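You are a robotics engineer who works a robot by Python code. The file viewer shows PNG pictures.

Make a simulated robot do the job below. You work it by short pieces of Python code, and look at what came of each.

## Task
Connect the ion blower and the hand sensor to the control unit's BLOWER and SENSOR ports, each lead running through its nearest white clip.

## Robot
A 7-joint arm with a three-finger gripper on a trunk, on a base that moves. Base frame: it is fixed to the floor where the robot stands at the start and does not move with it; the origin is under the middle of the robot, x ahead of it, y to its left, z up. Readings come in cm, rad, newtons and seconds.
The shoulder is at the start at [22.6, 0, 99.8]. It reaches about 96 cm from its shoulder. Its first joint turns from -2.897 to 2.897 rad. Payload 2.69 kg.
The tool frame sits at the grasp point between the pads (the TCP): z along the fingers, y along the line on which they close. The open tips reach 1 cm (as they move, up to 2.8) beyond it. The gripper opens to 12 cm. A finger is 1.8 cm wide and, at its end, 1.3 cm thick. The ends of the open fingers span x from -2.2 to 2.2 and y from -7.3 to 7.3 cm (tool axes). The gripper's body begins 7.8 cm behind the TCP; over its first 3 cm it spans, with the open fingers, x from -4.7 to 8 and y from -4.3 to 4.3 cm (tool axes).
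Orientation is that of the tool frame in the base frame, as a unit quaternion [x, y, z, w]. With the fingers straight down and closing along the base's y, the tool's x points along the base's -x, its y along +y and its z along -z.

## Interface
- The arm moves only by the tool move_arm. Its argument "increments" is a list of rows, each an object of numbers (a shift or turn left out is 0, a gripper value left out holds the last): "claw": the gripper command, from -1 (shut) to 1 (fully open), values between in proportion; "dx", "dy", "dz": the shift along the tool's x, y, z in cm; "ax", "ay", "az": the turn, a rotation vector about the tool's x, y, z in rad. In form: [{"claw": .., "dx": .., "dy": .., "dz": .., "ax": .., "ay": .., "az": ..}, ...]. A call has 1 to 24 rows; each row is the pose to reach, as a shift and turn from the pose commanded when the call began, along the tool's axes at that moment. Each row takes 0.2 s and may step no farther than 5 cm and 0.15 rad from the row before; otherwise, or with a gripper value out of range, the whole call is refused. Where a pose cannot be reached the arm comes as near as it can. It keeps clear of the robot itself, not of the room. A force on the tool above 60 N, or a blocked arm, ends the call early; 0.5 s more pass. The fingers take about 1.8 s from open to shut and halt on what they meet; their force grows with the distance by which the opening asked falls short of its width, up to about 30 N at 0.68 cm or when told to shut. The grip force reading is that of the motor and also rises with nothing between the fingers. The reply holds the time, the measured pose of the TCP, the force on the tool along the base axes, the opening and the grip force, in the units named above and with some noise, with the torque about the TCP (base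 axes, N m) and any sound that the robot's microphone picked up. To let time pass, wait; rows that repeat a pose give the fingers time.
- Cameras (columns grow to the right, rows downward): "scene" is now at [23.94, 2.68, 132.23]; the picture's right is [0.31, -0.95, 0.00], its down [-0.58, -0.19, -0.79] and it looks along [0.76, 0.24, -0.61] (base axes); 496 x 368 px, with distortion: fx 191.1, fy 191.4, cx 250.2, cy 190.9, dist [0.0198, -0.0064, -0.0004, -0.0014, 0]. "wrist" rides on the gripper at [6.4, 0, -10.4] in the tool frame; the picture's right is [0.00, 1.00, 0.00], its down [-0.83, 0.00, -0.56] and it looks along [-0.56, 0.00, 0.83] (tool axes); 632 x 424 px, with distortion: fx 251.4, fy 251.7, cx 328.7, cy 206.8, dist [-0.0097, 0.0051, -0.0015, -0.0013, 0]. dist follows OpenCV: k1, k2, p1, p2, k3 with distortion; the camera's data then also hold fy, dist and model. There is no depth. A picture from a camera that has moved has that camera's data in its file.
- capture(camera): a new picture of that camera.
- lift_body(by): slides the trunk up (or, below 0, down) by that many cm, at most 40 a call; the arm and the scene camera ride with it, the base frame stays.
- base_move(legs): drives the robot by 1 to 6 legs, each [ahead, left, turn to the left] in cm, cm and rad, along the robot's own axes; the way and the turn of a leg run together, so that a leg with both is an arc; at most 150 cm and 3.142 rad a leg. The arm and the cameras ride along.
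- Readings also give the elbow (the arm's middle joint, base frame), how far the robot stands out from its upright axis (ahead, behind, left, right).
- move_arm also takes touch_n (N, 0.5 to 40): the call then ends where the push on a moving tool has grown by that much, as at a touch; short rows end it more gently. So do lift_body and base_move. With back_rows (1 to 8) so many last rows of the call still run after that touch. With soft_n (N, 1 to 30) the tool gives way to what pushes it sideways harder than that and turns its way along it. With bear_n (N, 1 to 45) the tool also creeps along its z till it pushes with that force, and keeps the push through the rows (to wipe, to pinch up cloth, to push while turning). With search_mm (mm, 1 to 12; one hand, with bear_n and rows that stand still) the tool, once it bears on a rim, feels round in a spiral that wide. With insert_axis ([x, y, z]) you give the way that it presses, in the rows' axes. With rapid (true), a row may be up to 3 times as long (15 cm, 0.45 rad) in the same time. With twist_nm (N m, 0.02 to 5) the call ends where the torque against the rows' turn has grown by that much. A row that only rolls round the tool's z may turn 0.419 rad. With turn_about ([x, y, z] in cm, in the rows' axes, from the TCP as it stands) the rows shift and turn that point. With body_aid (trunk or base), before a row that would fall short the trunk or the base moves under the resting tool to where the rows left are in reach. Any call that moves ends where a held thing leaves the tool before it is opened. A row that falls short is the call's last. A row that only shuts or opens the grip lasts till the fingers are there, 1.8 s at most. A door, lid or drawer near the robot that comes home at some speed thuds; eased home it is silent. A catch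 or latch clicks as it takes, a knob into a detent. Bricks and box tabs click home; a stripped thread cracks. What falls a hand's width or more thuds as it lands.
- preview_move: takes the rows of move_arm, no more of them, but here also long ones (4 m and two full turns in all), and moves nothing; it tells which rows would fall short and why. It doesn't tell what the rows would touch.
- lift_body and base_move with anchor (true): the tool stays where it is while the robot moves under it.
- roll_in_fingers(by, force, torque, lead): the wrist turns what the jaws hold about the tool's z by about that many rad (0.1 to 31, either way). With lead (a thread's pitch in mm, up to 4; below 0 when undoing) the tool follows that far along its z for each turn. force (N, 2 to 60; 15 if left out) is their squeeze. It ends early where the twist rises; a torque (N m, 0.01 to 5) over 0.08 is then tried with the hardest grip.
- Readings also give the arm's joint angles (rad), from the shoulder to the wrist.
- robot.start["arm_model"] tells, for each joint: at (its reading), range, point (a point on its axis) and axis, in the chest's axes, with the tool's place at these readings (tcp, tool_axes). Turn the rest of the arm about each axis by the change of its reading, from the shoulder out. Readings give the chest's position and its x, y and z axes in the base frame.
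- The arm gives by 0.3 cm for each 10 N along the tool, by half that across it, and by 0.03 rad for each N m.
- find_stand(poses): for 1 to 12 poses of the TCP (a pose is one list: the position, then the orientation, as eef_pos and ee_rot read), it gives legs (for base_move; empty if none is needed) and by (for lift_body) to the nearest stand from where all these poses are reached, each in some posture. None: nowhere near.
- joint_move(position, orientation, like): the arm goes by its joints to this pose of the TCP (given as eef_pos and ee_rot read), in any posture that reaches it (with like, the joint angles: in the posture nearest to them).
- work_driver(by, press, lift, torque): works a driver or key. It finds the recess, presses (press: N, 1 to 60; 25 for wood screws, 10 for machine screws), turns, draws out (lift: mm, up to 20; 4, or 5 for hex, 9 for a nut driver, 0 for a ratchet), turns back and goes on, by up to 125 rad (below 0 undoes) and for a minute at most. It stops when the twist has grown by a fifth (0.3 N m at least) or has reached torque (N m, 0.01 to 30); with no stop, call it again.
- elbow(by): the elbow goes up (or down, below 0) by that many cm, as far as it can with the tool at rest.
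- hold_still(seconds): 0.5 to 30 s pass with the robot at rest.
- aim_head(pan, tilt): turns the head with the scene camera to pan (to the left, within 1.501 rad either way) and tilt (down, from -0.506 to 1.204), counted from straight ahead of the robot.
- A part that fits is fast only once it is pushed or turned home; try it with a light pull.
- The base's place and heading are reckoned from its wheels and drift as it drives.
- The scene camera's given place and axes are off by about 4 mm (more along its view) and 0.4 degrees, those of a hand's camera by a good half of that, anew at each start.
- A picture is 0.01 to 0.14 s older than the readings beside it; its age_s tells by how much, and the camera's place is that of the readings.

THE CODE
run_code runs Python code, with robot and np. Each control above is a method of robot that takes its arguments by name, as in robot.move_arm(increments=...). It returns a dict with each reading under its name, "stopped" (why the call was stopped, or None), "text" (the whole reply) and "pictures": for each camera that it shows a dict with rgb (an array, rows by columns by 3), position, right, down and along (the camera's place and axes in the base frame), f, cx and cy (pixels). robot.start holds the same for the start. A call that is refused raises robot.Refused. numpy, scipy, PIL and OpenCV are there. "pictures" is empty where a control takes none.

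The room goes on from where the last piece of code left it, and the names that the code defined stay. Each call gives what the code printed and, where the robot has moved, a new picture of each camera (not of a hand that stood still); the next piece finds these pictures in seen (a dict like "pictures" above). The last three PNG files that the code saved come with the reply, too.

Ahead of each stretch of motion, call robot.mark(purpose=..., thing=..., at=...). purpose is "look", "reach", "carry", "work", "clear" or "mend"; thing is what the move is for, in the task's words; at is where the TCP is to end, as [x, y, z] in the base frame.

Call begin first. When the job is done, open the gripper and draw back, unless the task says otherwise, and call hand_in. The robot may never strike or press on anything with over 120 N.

Request:
begin()

```text
The code runs in /workdir/runs/start0.
time: 0.0
eef_pos: [46.41, 17.8, 106.11]
ee_rot: [0.0, 1.0, 0.0, 0.001]
wrist_force: [0.7, 0.8, 0.1]
wrist_torque: [0.02, 0.01, -0.01]
grip_width: 11.99
gripper_force: 0.1
joint angles: [0.513, 1.902, -0.843, 2.094, -0.869, 1.963, -1.288]
elbow: [52.92, -14.06, 113.71]
trunk travel left (down, up): [-57.5, 3.8]
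robot x, y, heading: [0.09, -0.22, 0.001]
stands out: [60.3, 30.6, 30.6, 30.6]
chest position: [12.65, -0.03, 99.77]
chest axes: [[1.0, 0.0, 0.0], [0.0, 1.0, 0.0], [0.0, 0.0, 1.0]]
head pan, tilt: [0.311, 0.654]
at 0 s; pictures: scene, wrist
```

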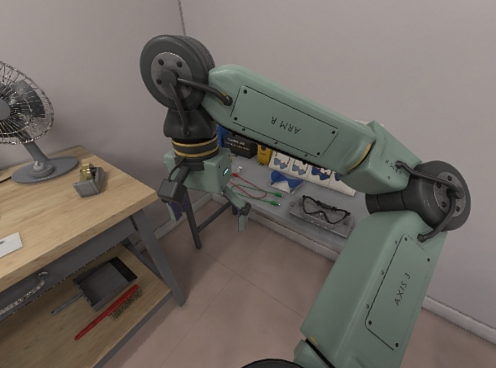

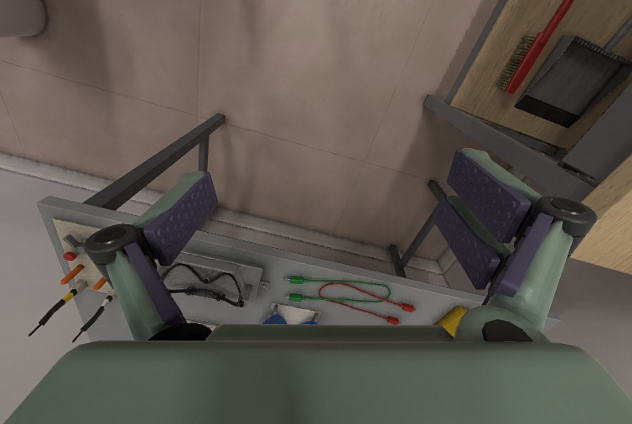

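```python
from PIL import Image
import cv2, os
print(os.getcwd())
print(robot.start.keys())
for k,v in robot.start.items():
    if k!='pictures': print(k, v)
for k,p in robot.start['pictures'].items():
    print(k,{a:b for a,b in p.items() if a!='rgb'})
def save(p,name,s=2,crop=None):
    a=p['rgb'] if isinstance(p,dict) else p
    if crop: a=a[crop[1]:crop[3],crop[0]:crop[2]]
    a=cv2.resize(a,None,fx=s,fy=s,interpolation=cv2.INTER_CUBIC)
    Image.fromarray(a).save(name)
save(robot.start['pictures']['scene'],'a.png',3)
save(robot.start['pictures']['wrist'],'b.png',2.5)
```

```text
/workdir/runs/start0
dict_keys(['stopped', 'text', 'time', 'eef_pos', 'ee_rot', 'wrist_force', 'wrist_torque', 'grip_width', 'gripper_force', 'joint angles', 'elbow', 'trunk travel left (down, up)', 'robot x, y, heading', 'stands out', 'chest position', 'chest axes', 'head pan, tilt', 'pictures', 'arm_model'])
stopped None
text time: 0.0
eef_pos: [46.41, 17.8, 106.11]
ee_rot: [0.0, 1.0, 0.0, 0.001]
wrist_force: [0.7, 0.8, 0.1]
wrist_torque: [0.02, 0.01, -0.01]
grip_width: 11.99
gripper_force: 0.1
joint angles: [0.513, 1.902, -0.843, 2.094, -0.869, 1.963, -1.288]
elbow: [52.92, -14.06, 113.71]
trunk travel left (down, up): [-57.5, 3.8]
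robot x, y, heading: [0.09, -0.22, 0.001]
stands out: [60.3, 30.6, 30.6, 30.6]
chest position: [12.65, -0.03, 99.77]
chest axes: [[1.0, 0.0, 0.0], [0.0, 1.0, 0.0], [0.0, 0.0, 1.0]]
head pan, tilt: [0.311, 0.654]
time 0.0
eef_pos [46.41, 17.8, 106.11]
ee_rot [0.0, 1.0, 0.0, 0.001]
wrist_force [0.7, 0.8, 0.1]
wrist_torque [0.02, 0.01, -0.01]
grip_width 11.99
gripper_force 0.1
joint angles [0.513, 1.902, -0.843, 2.094, -0.869, 1.963, -1.288]
elbow [52.92, -14.06, 113.71]
trunk travel left (down, up) [-57.5, 3.8]
robot x, y, heading [0.09, -0.22, 0.001]
stands out [60.3, 30.6, 30.6, 30.6]
chest position [12.65, -0.03, 99.77]
chest axes [[1.0, 0.0, 0.0], [0.0, 1.0, 0.0], [0.0, 0.0, 1.0]]
head pan, tilt [0.311, 0.654]
arm_model {'at': [0.5126, 1.90154, -0.84264, 2.0937, -0.87005, 1.96384, -1.28805], 'range': [[-2.86234, 2.86234], [-1.15192, 2.16421], [-2.56563, 2.56563], [0.03491, 2.56563], [-2.86234, 2.86234], [-2.00713, 2.00713], [-3.00197, 3.00197]], 'point': [[10.0, 0.0, 10.0], [10.0, 0.0, 0.0], [18.9, -5.01, 3.51], [40.3, -14.03, 13.91], [40.16, -3.9, 20.43], [33.86, 17.82, 29.81], [33.86, 17.82, 22.81]], 'axis': [[0.0, 0.0, -1.0], [-0.4905, -0.8715, 0.0], [0.8242, -0.4639, 0.3248], [-0.5377, -0.4611, 0.7059], [-0.2576, 0.887, 0.3831], [-0.9603, -0.2789, -0.0001], [0.0001, 0.0002, -1.0]], 'slides': [False, False, False, False, False, False, False], 'tcp': [33.86, 17.82, 6.27], 'tool_axes': [[-1.0, 0.0001, -0.0001], [0.0001, 1.0, 0.0002], [0.0001, 0.0002, -1.0]]}
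scene {'position': array([ 23.94,   2.68, 132.23]), 'right': array([ 0.3053, -0.9523,  0.    ]), 'down': array([-0.5801, -0.1859, -0.7931]), 'along': array([ 0.7552,  0.2421, -0.6091]), 'f': 191.1, 'cx': 250.2, 'cy': 190.9, 'fy': 191.4, 'dist': array([ 0.0198, -0.0064, -0.0004, -0.0014,  0.    ]), 'model': 'radial', 'age_s': 0.117}
wrist {'position': array([ 40.04,  17.77, 116.55]), 'right': array([-0.0052,  1.    ,  0.0015]), 'down': array([0.8309, 0.0035, 0.5565]), 'along': array([ 0.5565,  0.0042, -0.8309]), 'f': 251.4, 'cx': 328.7, 'cy': 206.8, 'fy': 251.7, 'dist': array([-0.0097,  0.0051, -0.0015, -0.0013,  0.    ]), 'model': 'radial', 'age_s': 0.107}
at 0 s; pictures: a.png, b.png
```

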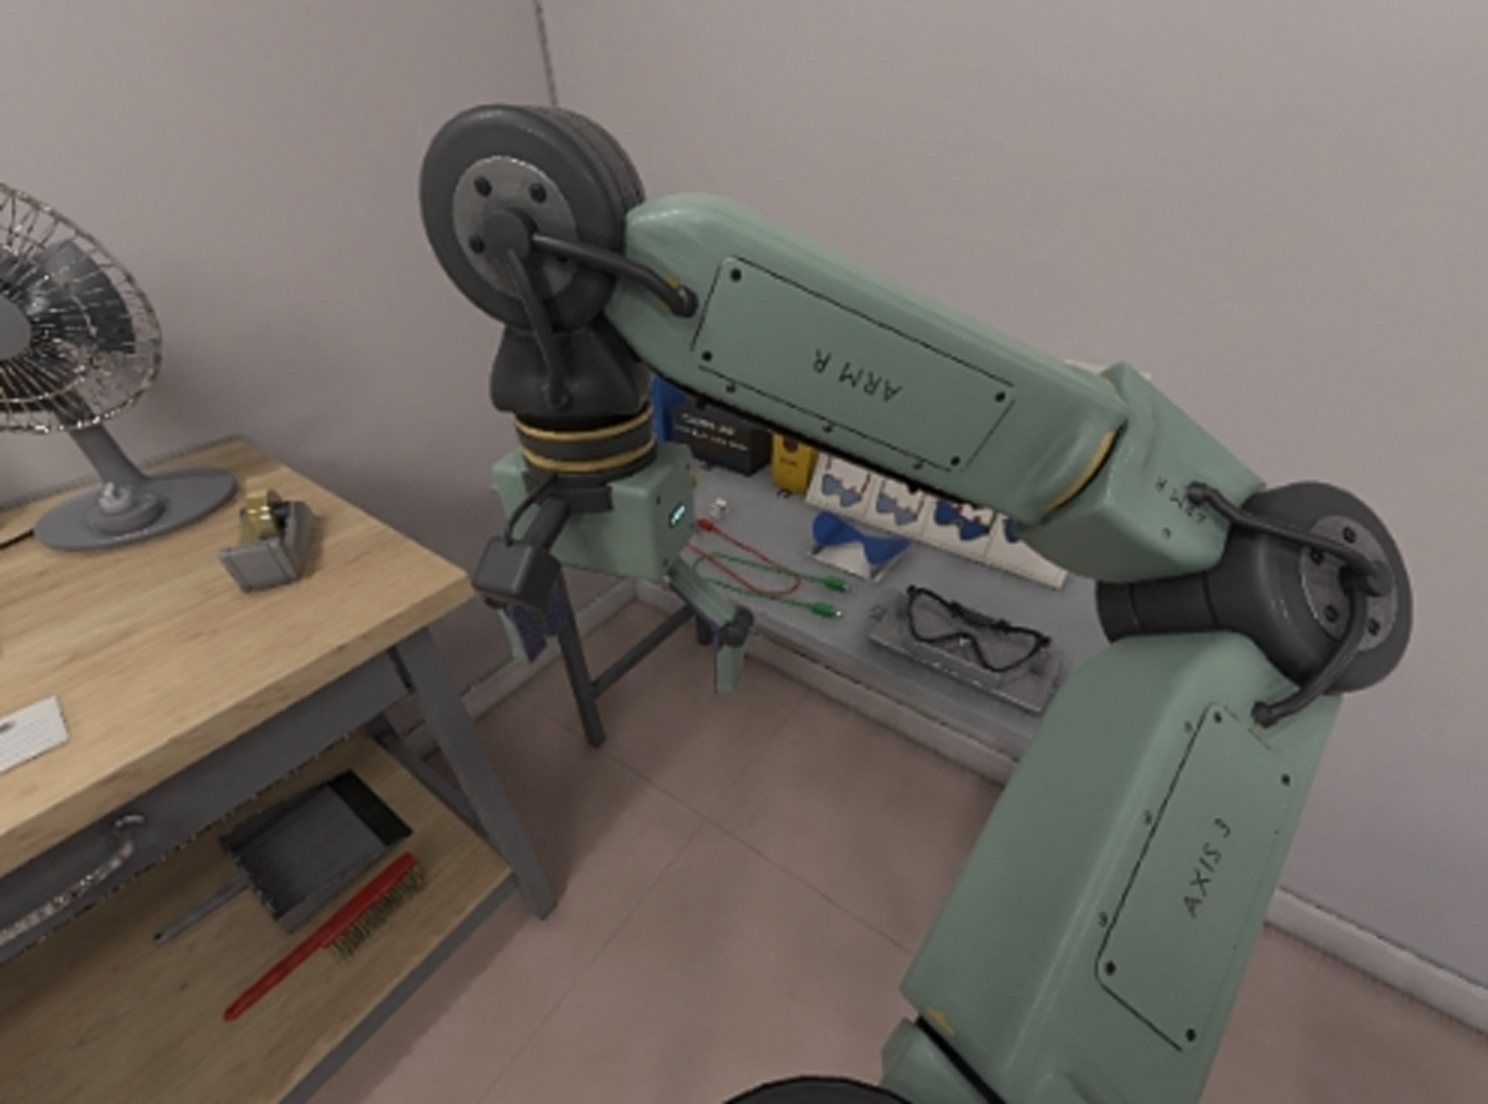

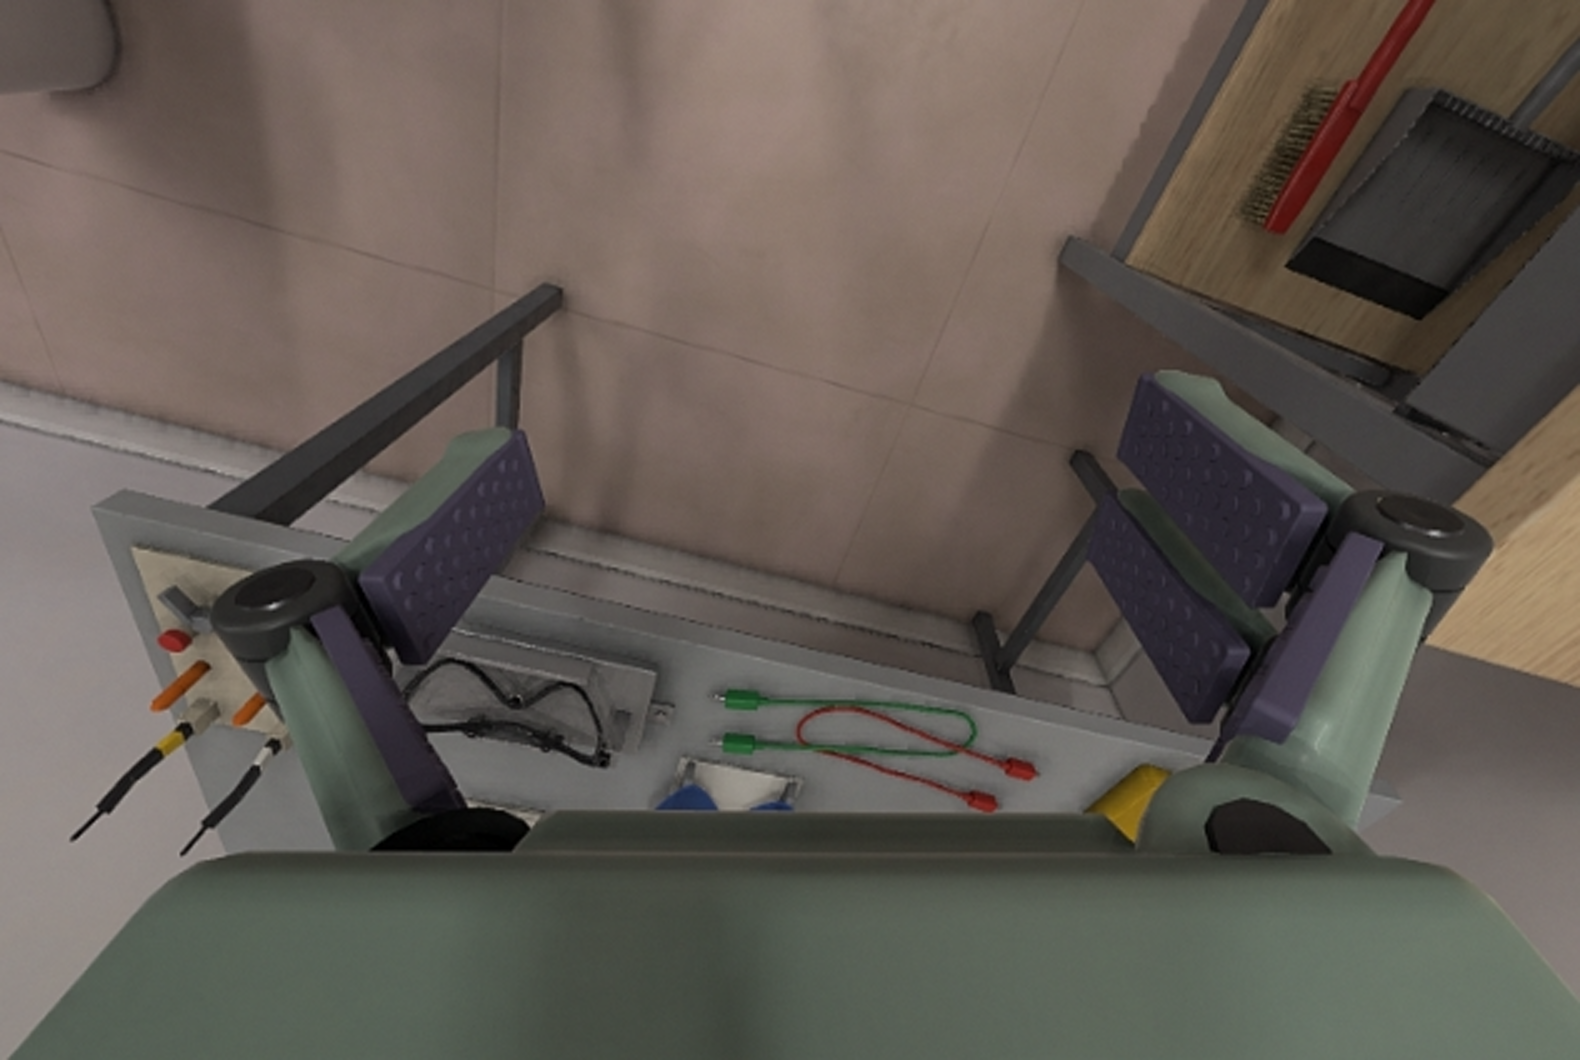

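```python
robot.mark(purpose="look", thing="control unit, ion blower and hand sensor", at=[46.4,17.8,106.1])
r=robot.aim_head(pan=1.2, tilt=0.6)
print(r['text'])
save(r['pictures']['scene'] if r['pictures'] else robot.capture(camera='scene')['pictures']['scene'],'a.png',3)
```

```text
time: 1.6
eef_pos: [46.41, 17.8, 106.11]
ee_rot: [0.0, 1.0, 0.0, 0.001]
wrist_force: [0.4, -0.2, -0.3]
wrist_torque: [-0.01, 0.01, -0.05]
grip_width: 11.99
gripper_force: 0.0
joint angles: [0.513, 1.902, -0.843, 2.094, -0.869, 1.963, -1.288]
elbow: [52.92, -14.06, 113.71]
trunk travel left (down, up): [-57.5, 3.8]
robot x, y, heading: [0.09, -0.22, 0.001]
stands out: [60.3, 30.6, 30.6, 30.6]
chest position: [12.65, -0.03, 99.77]
chest axes: [[1.0, 0.0, 0.0], [0.0, 1.0, 0.0], [0.0, 0.0, 1.0]]
head pan, tilt: [1.201, 0.6]
at 2 s; pictures: scene, wrist, a.png
```

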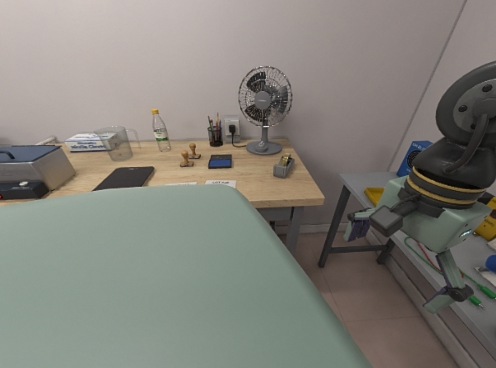

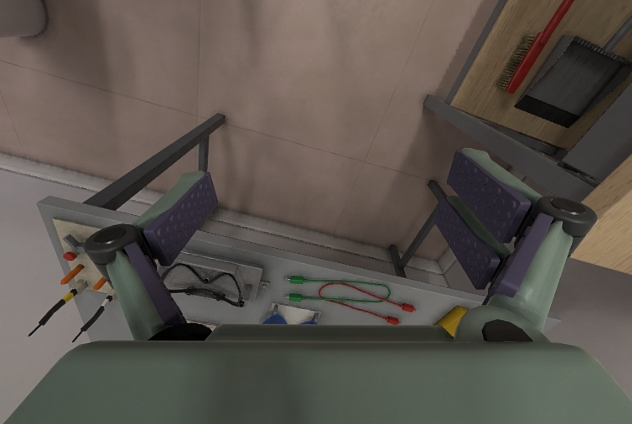

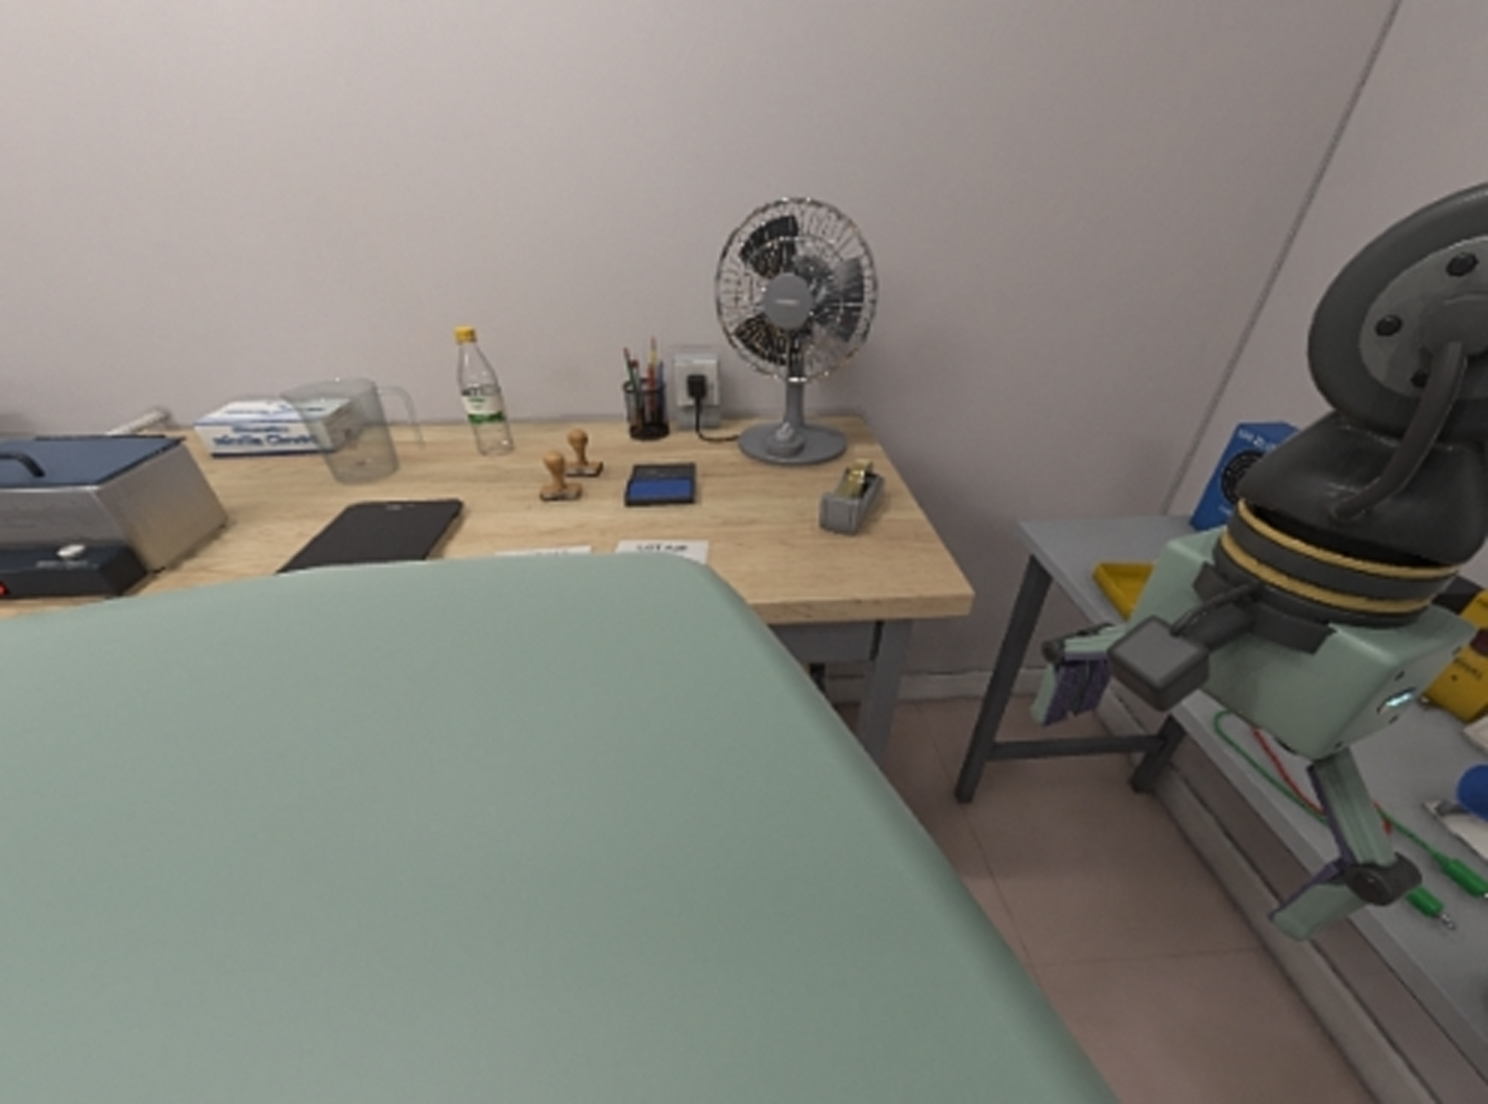

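```python
from scipy.spatial.transform import Rotation as Rot
np.set_printoptions(precision=2,suppress=True,linewidth=150)
def KD(p): 
    return np.array([[p['f'],0,p['cx']],[0,p.get('fy',p['f']),p['cy']],[0,0,1.]]), np.array(p['dist'],float)
def ray(p,u,v):
    K,D=KD(p)
    x=cv2.undistortPointsIter(np.array([[[u,v]]],float),K,D,None,None,(3,50,1e-9))[0,0]
    d=p['right']*x[0]+p['down']*x[1]+p['along']
    return np.array(p['position'],float), d/np.linalg.norm(d)
def onz(p,u,v,z):
    o,d=ray(p,u,v); return o+d*(z-o[2])/d[2]
def onplane(p,u,v,p0,n):
    o,d=ray(p,u,v); return o+d*np.dot(np.array(p0)-o,n)/np.dot(d,n)
def proj(p,X):
    X=np.atleast_2d(np.array(X,float))-p['position']
    C=np.stack([X@p['right'],X@p['down'],X@p['along']],1)
    K,D=KD(p)
    return cv2.projectPoints(C,np.zeros(3),np.zeros(3),K,D)[0][:,0]
def tri(obs):
    A=np.zeros((3,3));b=np.zeros(3)
    for p,u,v in obs:
        o,d=ray(p,u,v);M=np.eye(3)-np.outer(d,d);A+=M;b+=M@o
    X=np.linalg.solve(A,b)
    return X,[ (proj(p,X)[0]-[u,v]).round(1).tolist() for p,u,v in obs]
S0=robot.start['pictures']['scene'];W0=robot.start['pictures']['wrist'];S1=seen['scene']
print('feet',onz(W0,222,116,0),onz(W0,432,182,0),onz(S0,198,248,0),onz(S1,321,267,0),onz(S1,380,263,0))
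print('green plugs',tri([(S0,825/3,610/3),(W0,742/2.5,700/2.5)]),tri([(S0,835/3,583/3),(W0,739/2.5,743/2.5)]))
print('corner left near',tri([(S1,1019/3,521/3),(W0,1400/2.5,799/2.5)]))
print('wood corner',tri([(S0,470/3,574/3),(S1,972/3,594/3)]))
print('wood leg',onz(S0,547/3,915/3,0),onz(W0,1066/2.5,245/2.5,0))
for z in (68,70,72,75):
    print(z,onz(W0,93/2.5,507/2.5,z),onz(W0,1400/2.5,799/2.5,z),onz(S1,1019/3,521/3,z))
```

```text
feet [ 69.32 -29.8    0.  ] [102.26  72.54  -0.  ] [102.14  72.45   0.  ] [102.38  71.91   0.  ] [148.08  58.23   0.  ]
green plugs (array([83.86, 11.1 , 79.91]), [[-0.0, 0.1], [0.0, 0.1]]) (array([88.29, 10.7 , 81.22]), [[-0.0, 0.4], [0.1, 0.8]])
corner left near (array([102.59,  80.65,  77.82]), [[-0.2, 0.2], [0.0, 0.5]])
wood corner (array([70.53, 56.92, 85.27]), [[-0.0, -0.1], [-0.0, 0.1]])
wood leg [61.33 59.95  0.  ] [61.24 60.5   0.  ]
68 [ 71.87 -48.93  68.  ] [118.15  96.42  68.  ] [117.88  93.73  68.  ]
70 [ 70.56 -46.18  70.  ] [114.93  93.18  70.  ] [114.82  91.09  70.  ]
72 [ 69.25 -43.43  72.  ] [111.71  89.94  72.  ] [111.75  88.45  72.  ]
75 [ 67.28 -39.31  75.  ] [106.89  85.08  75.  ] [107.16  84.49  75.  ]
at 2 s; pictures: none, as the robot has not moved
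```

```python
th=-0.312
A_=np.array([np.cos(th),np.sin(th),0]);L_=np.array([-np.sin(th),np.cos(th),0])
def T(X): X=np.array(X);return np.array([X@A_,X@L_,X[2]])
def B(t): return t[0]*A_+t[1]*L_+np.array([0,0,t[2]])
for n,(p,u,v) in dict(cu_r=(S0,750/3,477/3),cu_l=(S0,675/3,452/3),yel=(S0,790/3,495/3),clip=(S0,718/3,512/3),blue=(S1,1192/3,528/3),tray=(S1,1095/3,575/3),red=(S0,706/3,524/3),green=(S0,835/3,583/3),card=(S0,810/3,503/3),back=(S1,1190/3,516/3)).items():
    print(n,T(onz(p,u,v,78)))
print(T([70.5,56.9,85]),T([61.3,60,0]),T([69.3,-29.8,0]),T([102.2,72.4,0]),T([148,58,0]),T([102.6,80.6,78]))
save(S0,'a.png',8,(200,110,320,215))
save(S1,'b.png',6,(330,120,496,260))
```

```text
cu_r [104.53  69.26  78.  ]
cu_l [104.23  88.74  78.  ]
yel [103.17  59.    78.  ]
clip [90.47 66.26 78.  ]
blue [104.11 103.52  78.  ]
tray [77.39 89.46 78.  ]
red [86.12 65.49 78.  ]
green [84.72 39.15 78.  ]
card [102.84  54.43  78.  ]
back [106.93 108.04  78.  ]
[49.63 75.79 85.  ] [39.92 75.92  0.  ] [75.1  -7.09  0.  ] [ 75.04 100.28   0.  ] [123.05 100.63   0.  ] [ 72.91 108.2   78.  ]
at 2 s; pictures: a.png, b.png
```

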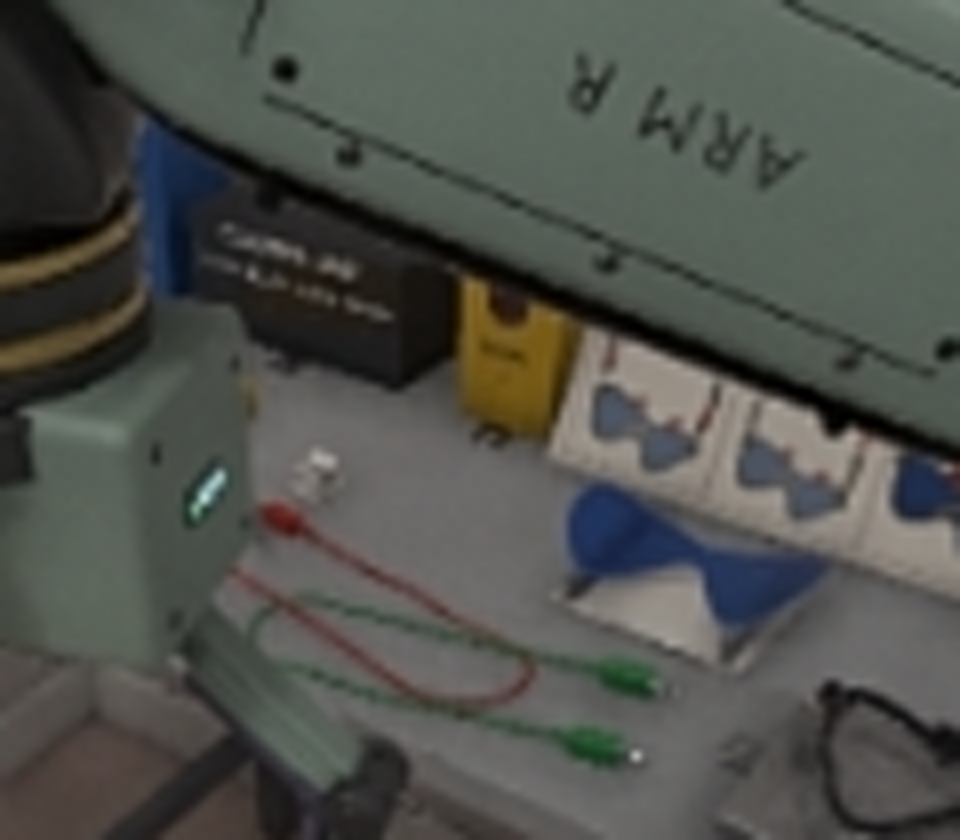

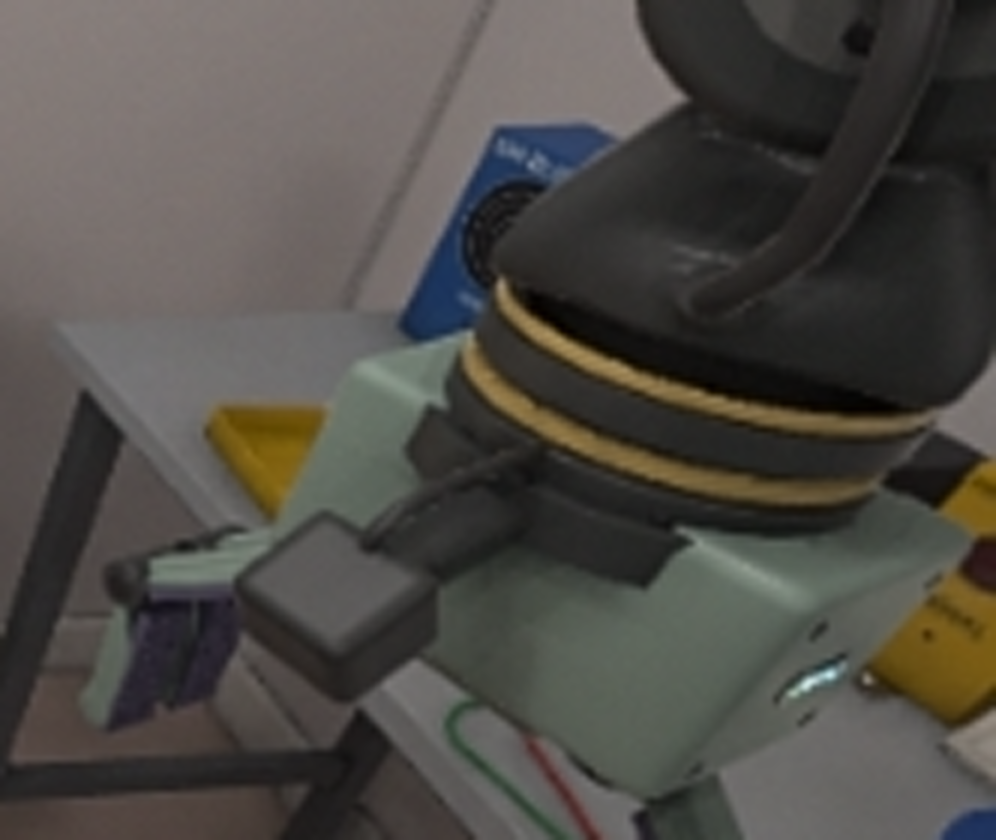

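```python
print({a:b for a,b in S1.items() if a!='rgb'})
r=robot.aim_head(pan=0.45, tilt=1.15)
S2=robot.capture(camera='scene')['pictures']['scene']
print({a:b for a,b in S2.items() if a!='rgb'})
save(S2,'a.png',3)
```

```text
{'position': array([ 18.82,   8.34, 132.71]), 'right': array([ 0.93, -0.36,  0.  ]), 'down': array([-0.2 , -0.53, -0.82]), 'along': array([ 0.3 ,  0.77, -0.57]), 'f': 191.1, 'cx': 250.2, 'cy': 190.9, 'fy': 191.4, 'dist': array([ 0.02, -0.01, -0.  , -0.  ,  0.  ]), 'model': 'radial', 'age_s': 0.103}
{'position': array([ 21.01,   2.62, 128.5 ]), 'right': array([ 0.44, -0.9 ,  0.  ]), 'down': array([-0.82, -0.4 , -0.41]), 'along': array([ 0.37,  0.18, -0.91]), 'f': 191.1, 'cx': 250.2, 'cy': 190.9, 'fy': 191.4, 'dist': array([ 0.02, -0.01, -0.  , -0.  ,  0.  ]), 'model': 'radial', 'age_s': 0.133}
at 3 s; pictures: scene, wrist, a.png
```

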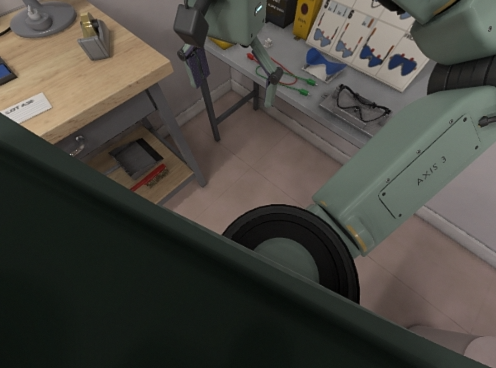

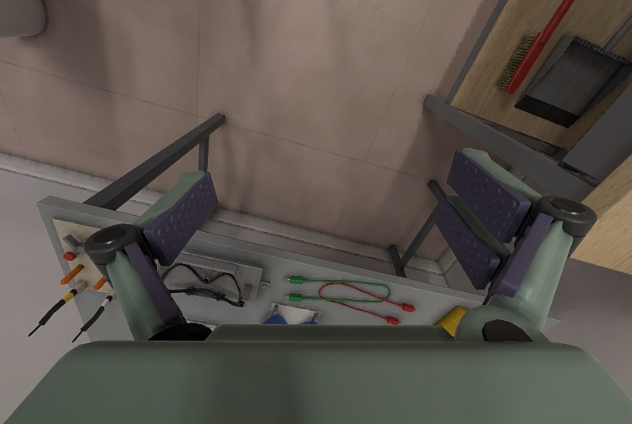

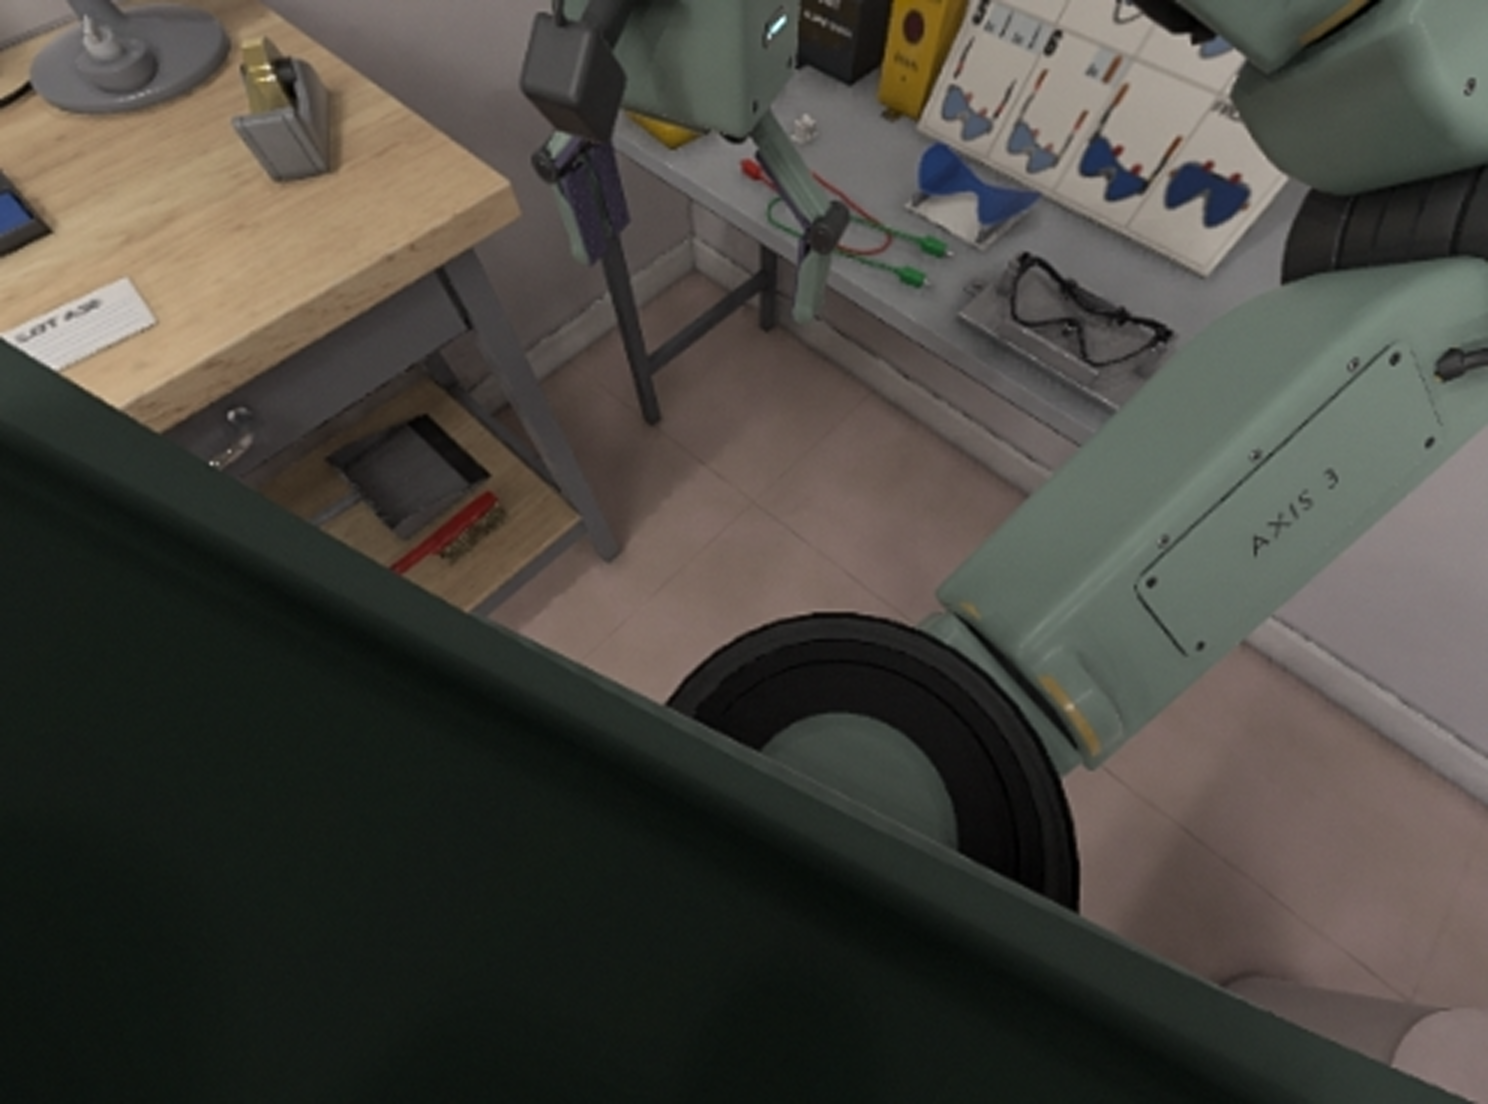

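```python
goal=B([33,39.5,0]);print(goal)
robot.mark(purpose="reach", thing="leads on the grey table", at=[88,50,106])
r=robot.base_move(legs=[[float(goal[0]-0.09),float(goal[1]+0.22),0.08]])
print(r['text'])
r=robot.aim_head(pan=0.15, tilt=0.68)
S3=robot.capture(camera='scene')['pictures']['scene'];W3=robot.capture(camera='wrist')['pictures']['wrist']
save(S3,'a.png',3);save(W3,'b.png',2.5)
```

```text
[43.53 27.46  0.  ]
time: 6.2
eef_pos: [88.98, 50.63, 106.07]
ee_rot: [-0.038, 0.999, 0.0, 0.001]
wrist_force: [-0.3, -0.5, 0.2]
wrist_torque: [0.0, 0.01, -0.01]
grip_width: 11.99
gripper_force: 0.0
joint angles: [0.513, 1.902, -0.843, 2.093, -0.869, 1.963, -1.288]
elbow: [98.06, 19.26, 113.56]
trunk travel left (down, up): [-57.5, 3.8]
robot x, y, heading: [44.34, 29.58, 0.072]
stands out: [60.2, 30.6, 30.6, 30.6]
chest position: [56.49, 30.31, 99.74]
chest axes: [[0.997, 0.0774, 0.0003], [-0.0774, 0.997, -0.0001], [-0.0003, 0.0001, 1.0]]
head pan, tilt: [0.45, 1.15]
at 8 s; pictures: scene, wrist, a.png, b.png
```

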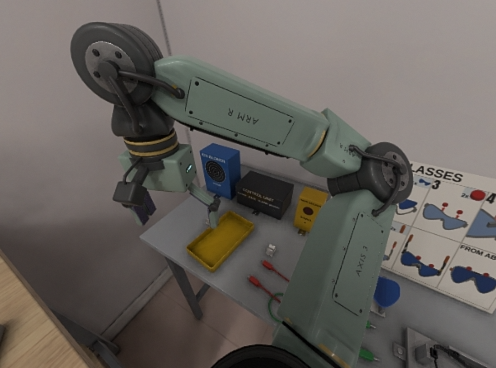

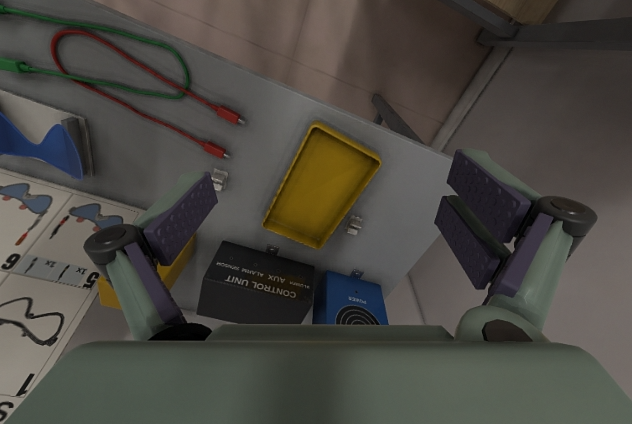

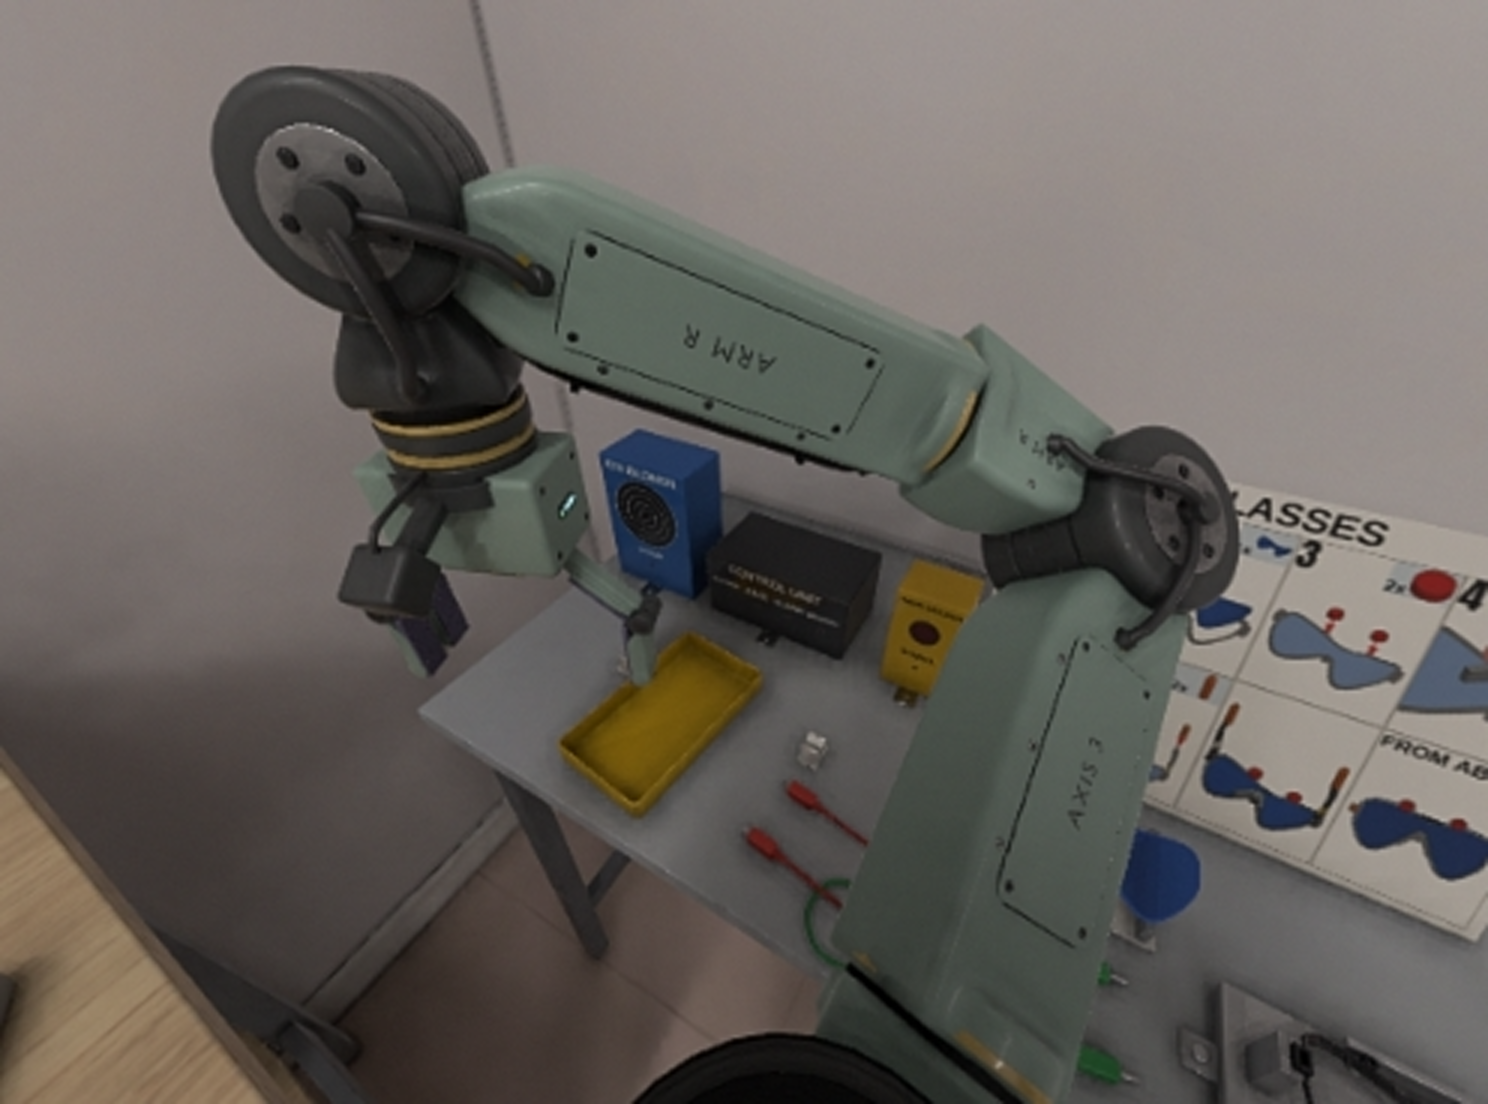

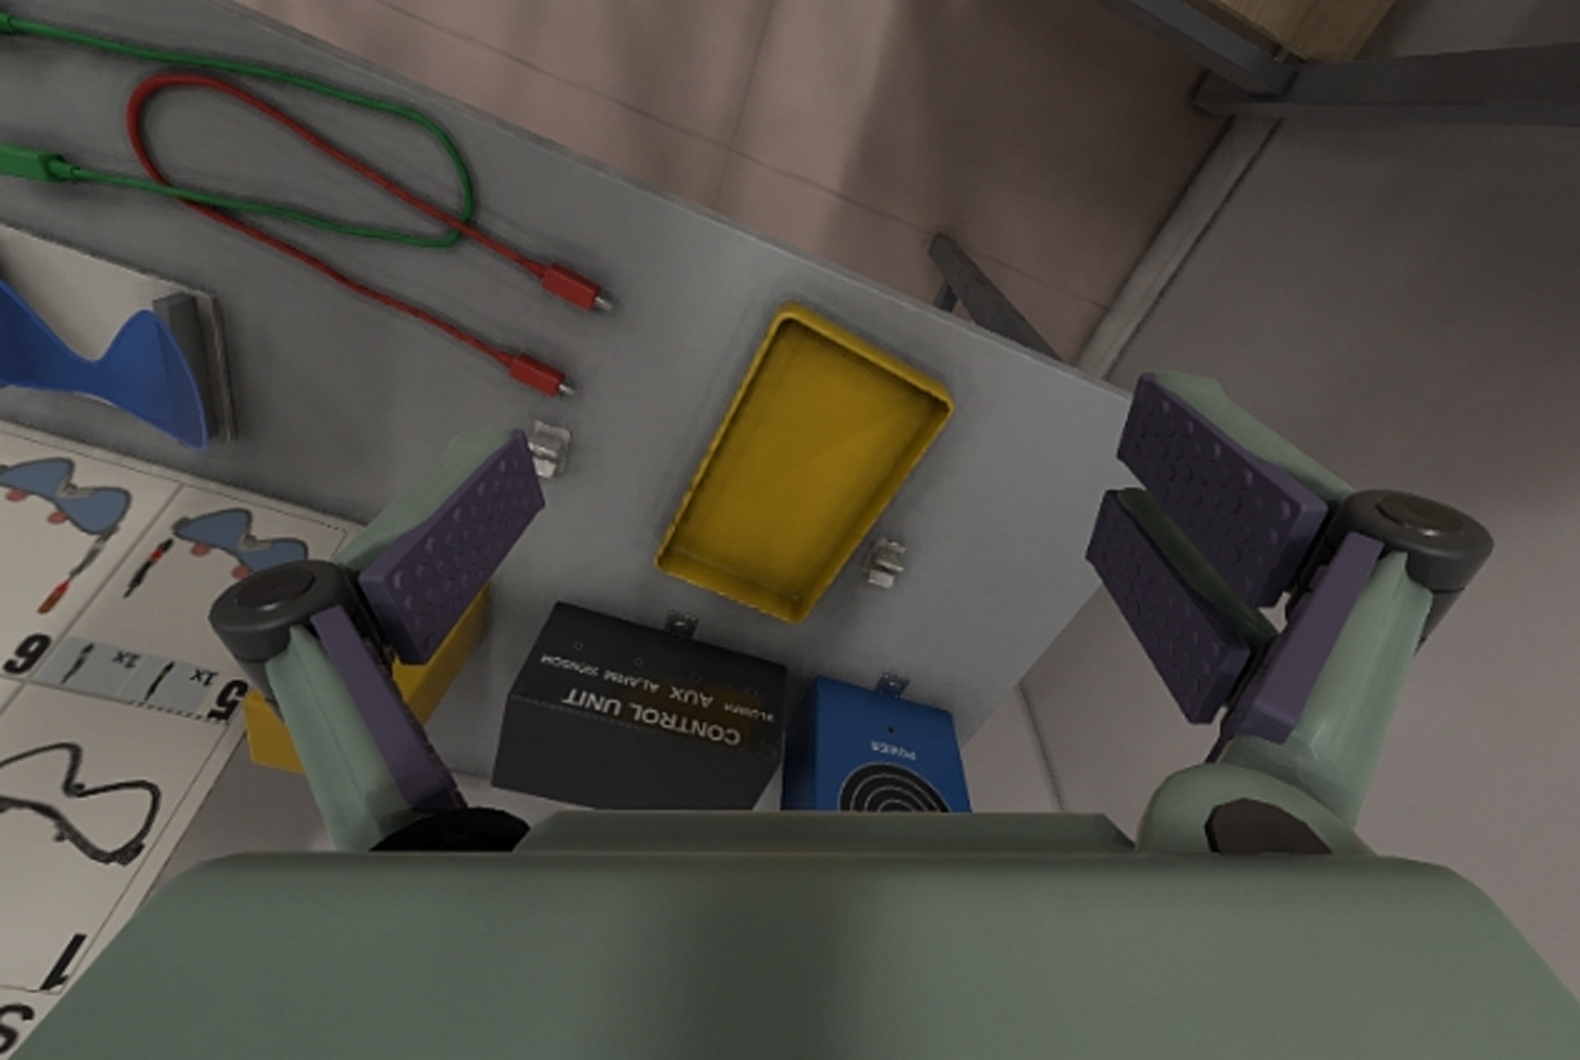

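```python
def avg(cam,n=8):
    ps=[robot.capture(camera=cam)['pictures'][cam] for i in range(n)]
    p=dict(ps[-1]);p['rgb']=np.clip(np.mean([q['rgb'].astype(float) for q in ps],0)+.5,0,255).astype(np.uint8)
    p['f32']=np.mean([q['rgb'].astype(np.float32) for q in ps],0)
    for k in('position','right','down','along'): p[k]=np.mean([q[k] for q in ps],0)
    return p
def zoom(p,crop,s,name,gam=0.7,rot=False,marks=None,grid=0):
    a=p.get('f32',p['rgb']).astype(np.float32)[crop[1]:crop[3],crop[0]:crop[2]]
    a=cv2.resize(a,None,fx=s,fy=s,interpolation=cv2.INTER_CUBIC)
    a=np.ascontiguousarray((np.clip(a/255,0,1)**gam*255).astype(np.uint8))
    f=lambda u,v:(int(round((u-crop[0]+.5)*s-.5)),int(round((v-crop[1]+.5)*s-.5)))
    if marks is not None:
        for u,v in marks: cv2.drawMarker(a,f(u,v),(255,0,255),cv2.MARKER_CROSS,10,1)
    if grid:
        for u in range(-(-crop[0]//grid)*grid,crop[2],grid):
            x=f(u,0)[0];cv2.line(a,(x,0),(x,10),(255,255,0),1);cv2.putText(a,str(u),(x-12,24),0,0.45,(255,255,0),1)
        for v in range(-(-crop[1]//grid)*grid,crop[3],grid):
            y=f(0,v)[1];cv2.line(a,(0,y),(10,y),(255,255,0),1);cv2.putText(a,str(v),(12,y+5),0,0.45,(255,255,0),1)
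    if rot: a=a[::-1,::-1]
    Image.fromarray(a).save(name)
W3=avg('wrist');S3=avg('scene')
print({a:b for a,b in W3.items() if a not in('rgb','f32')})
print({a:b for a,b in S3.items() if a not in('rgb','f32')})
zoom(W3,(190,150,400,330),7,'a.png',grid=10)
zoom(W3,(0,0,260,180),6,'b.png',grid=20)
zoom(S3,(180,135,340,300),8,'c.png',grid=10)
```

```text
{'position': array([ 82.71,  50.04, 116.46]), 'right': array([-0.08,  1.  ,  0.  ]), 'down': array([0.83, 0.07, 0.56]), 'along': array([ 0.55,  0.05, -0.83]), 'f': 251.4, 'cx': 328.7, 'cy': 206.8, 'fy': 251.7, 'dist': array([-0.01,  0.01, -0.  , -0.  ,  0.  ]), 'model': 'radial', 'age_s': 0.11}
{'position': array([ 68.12,  32.51, 132.  ]), 'right': array([ 0.23, -0.97,  0.  ]), 'down': array([-0.61, -0.14, -0.78]), 'along': array([ 0.76,  0.18, -0.63]), 'f': 191.1, 'cx': 250.2, 'cy': 190.9, 'fy': 191.4, 'dist': array([ 0.02, -0.01, -0.  , -0.  ,  0.  ]), 'model': 'radial', 'age_s': 0.119}
at 8 s; pictures: a.png, b.png, c.png
```

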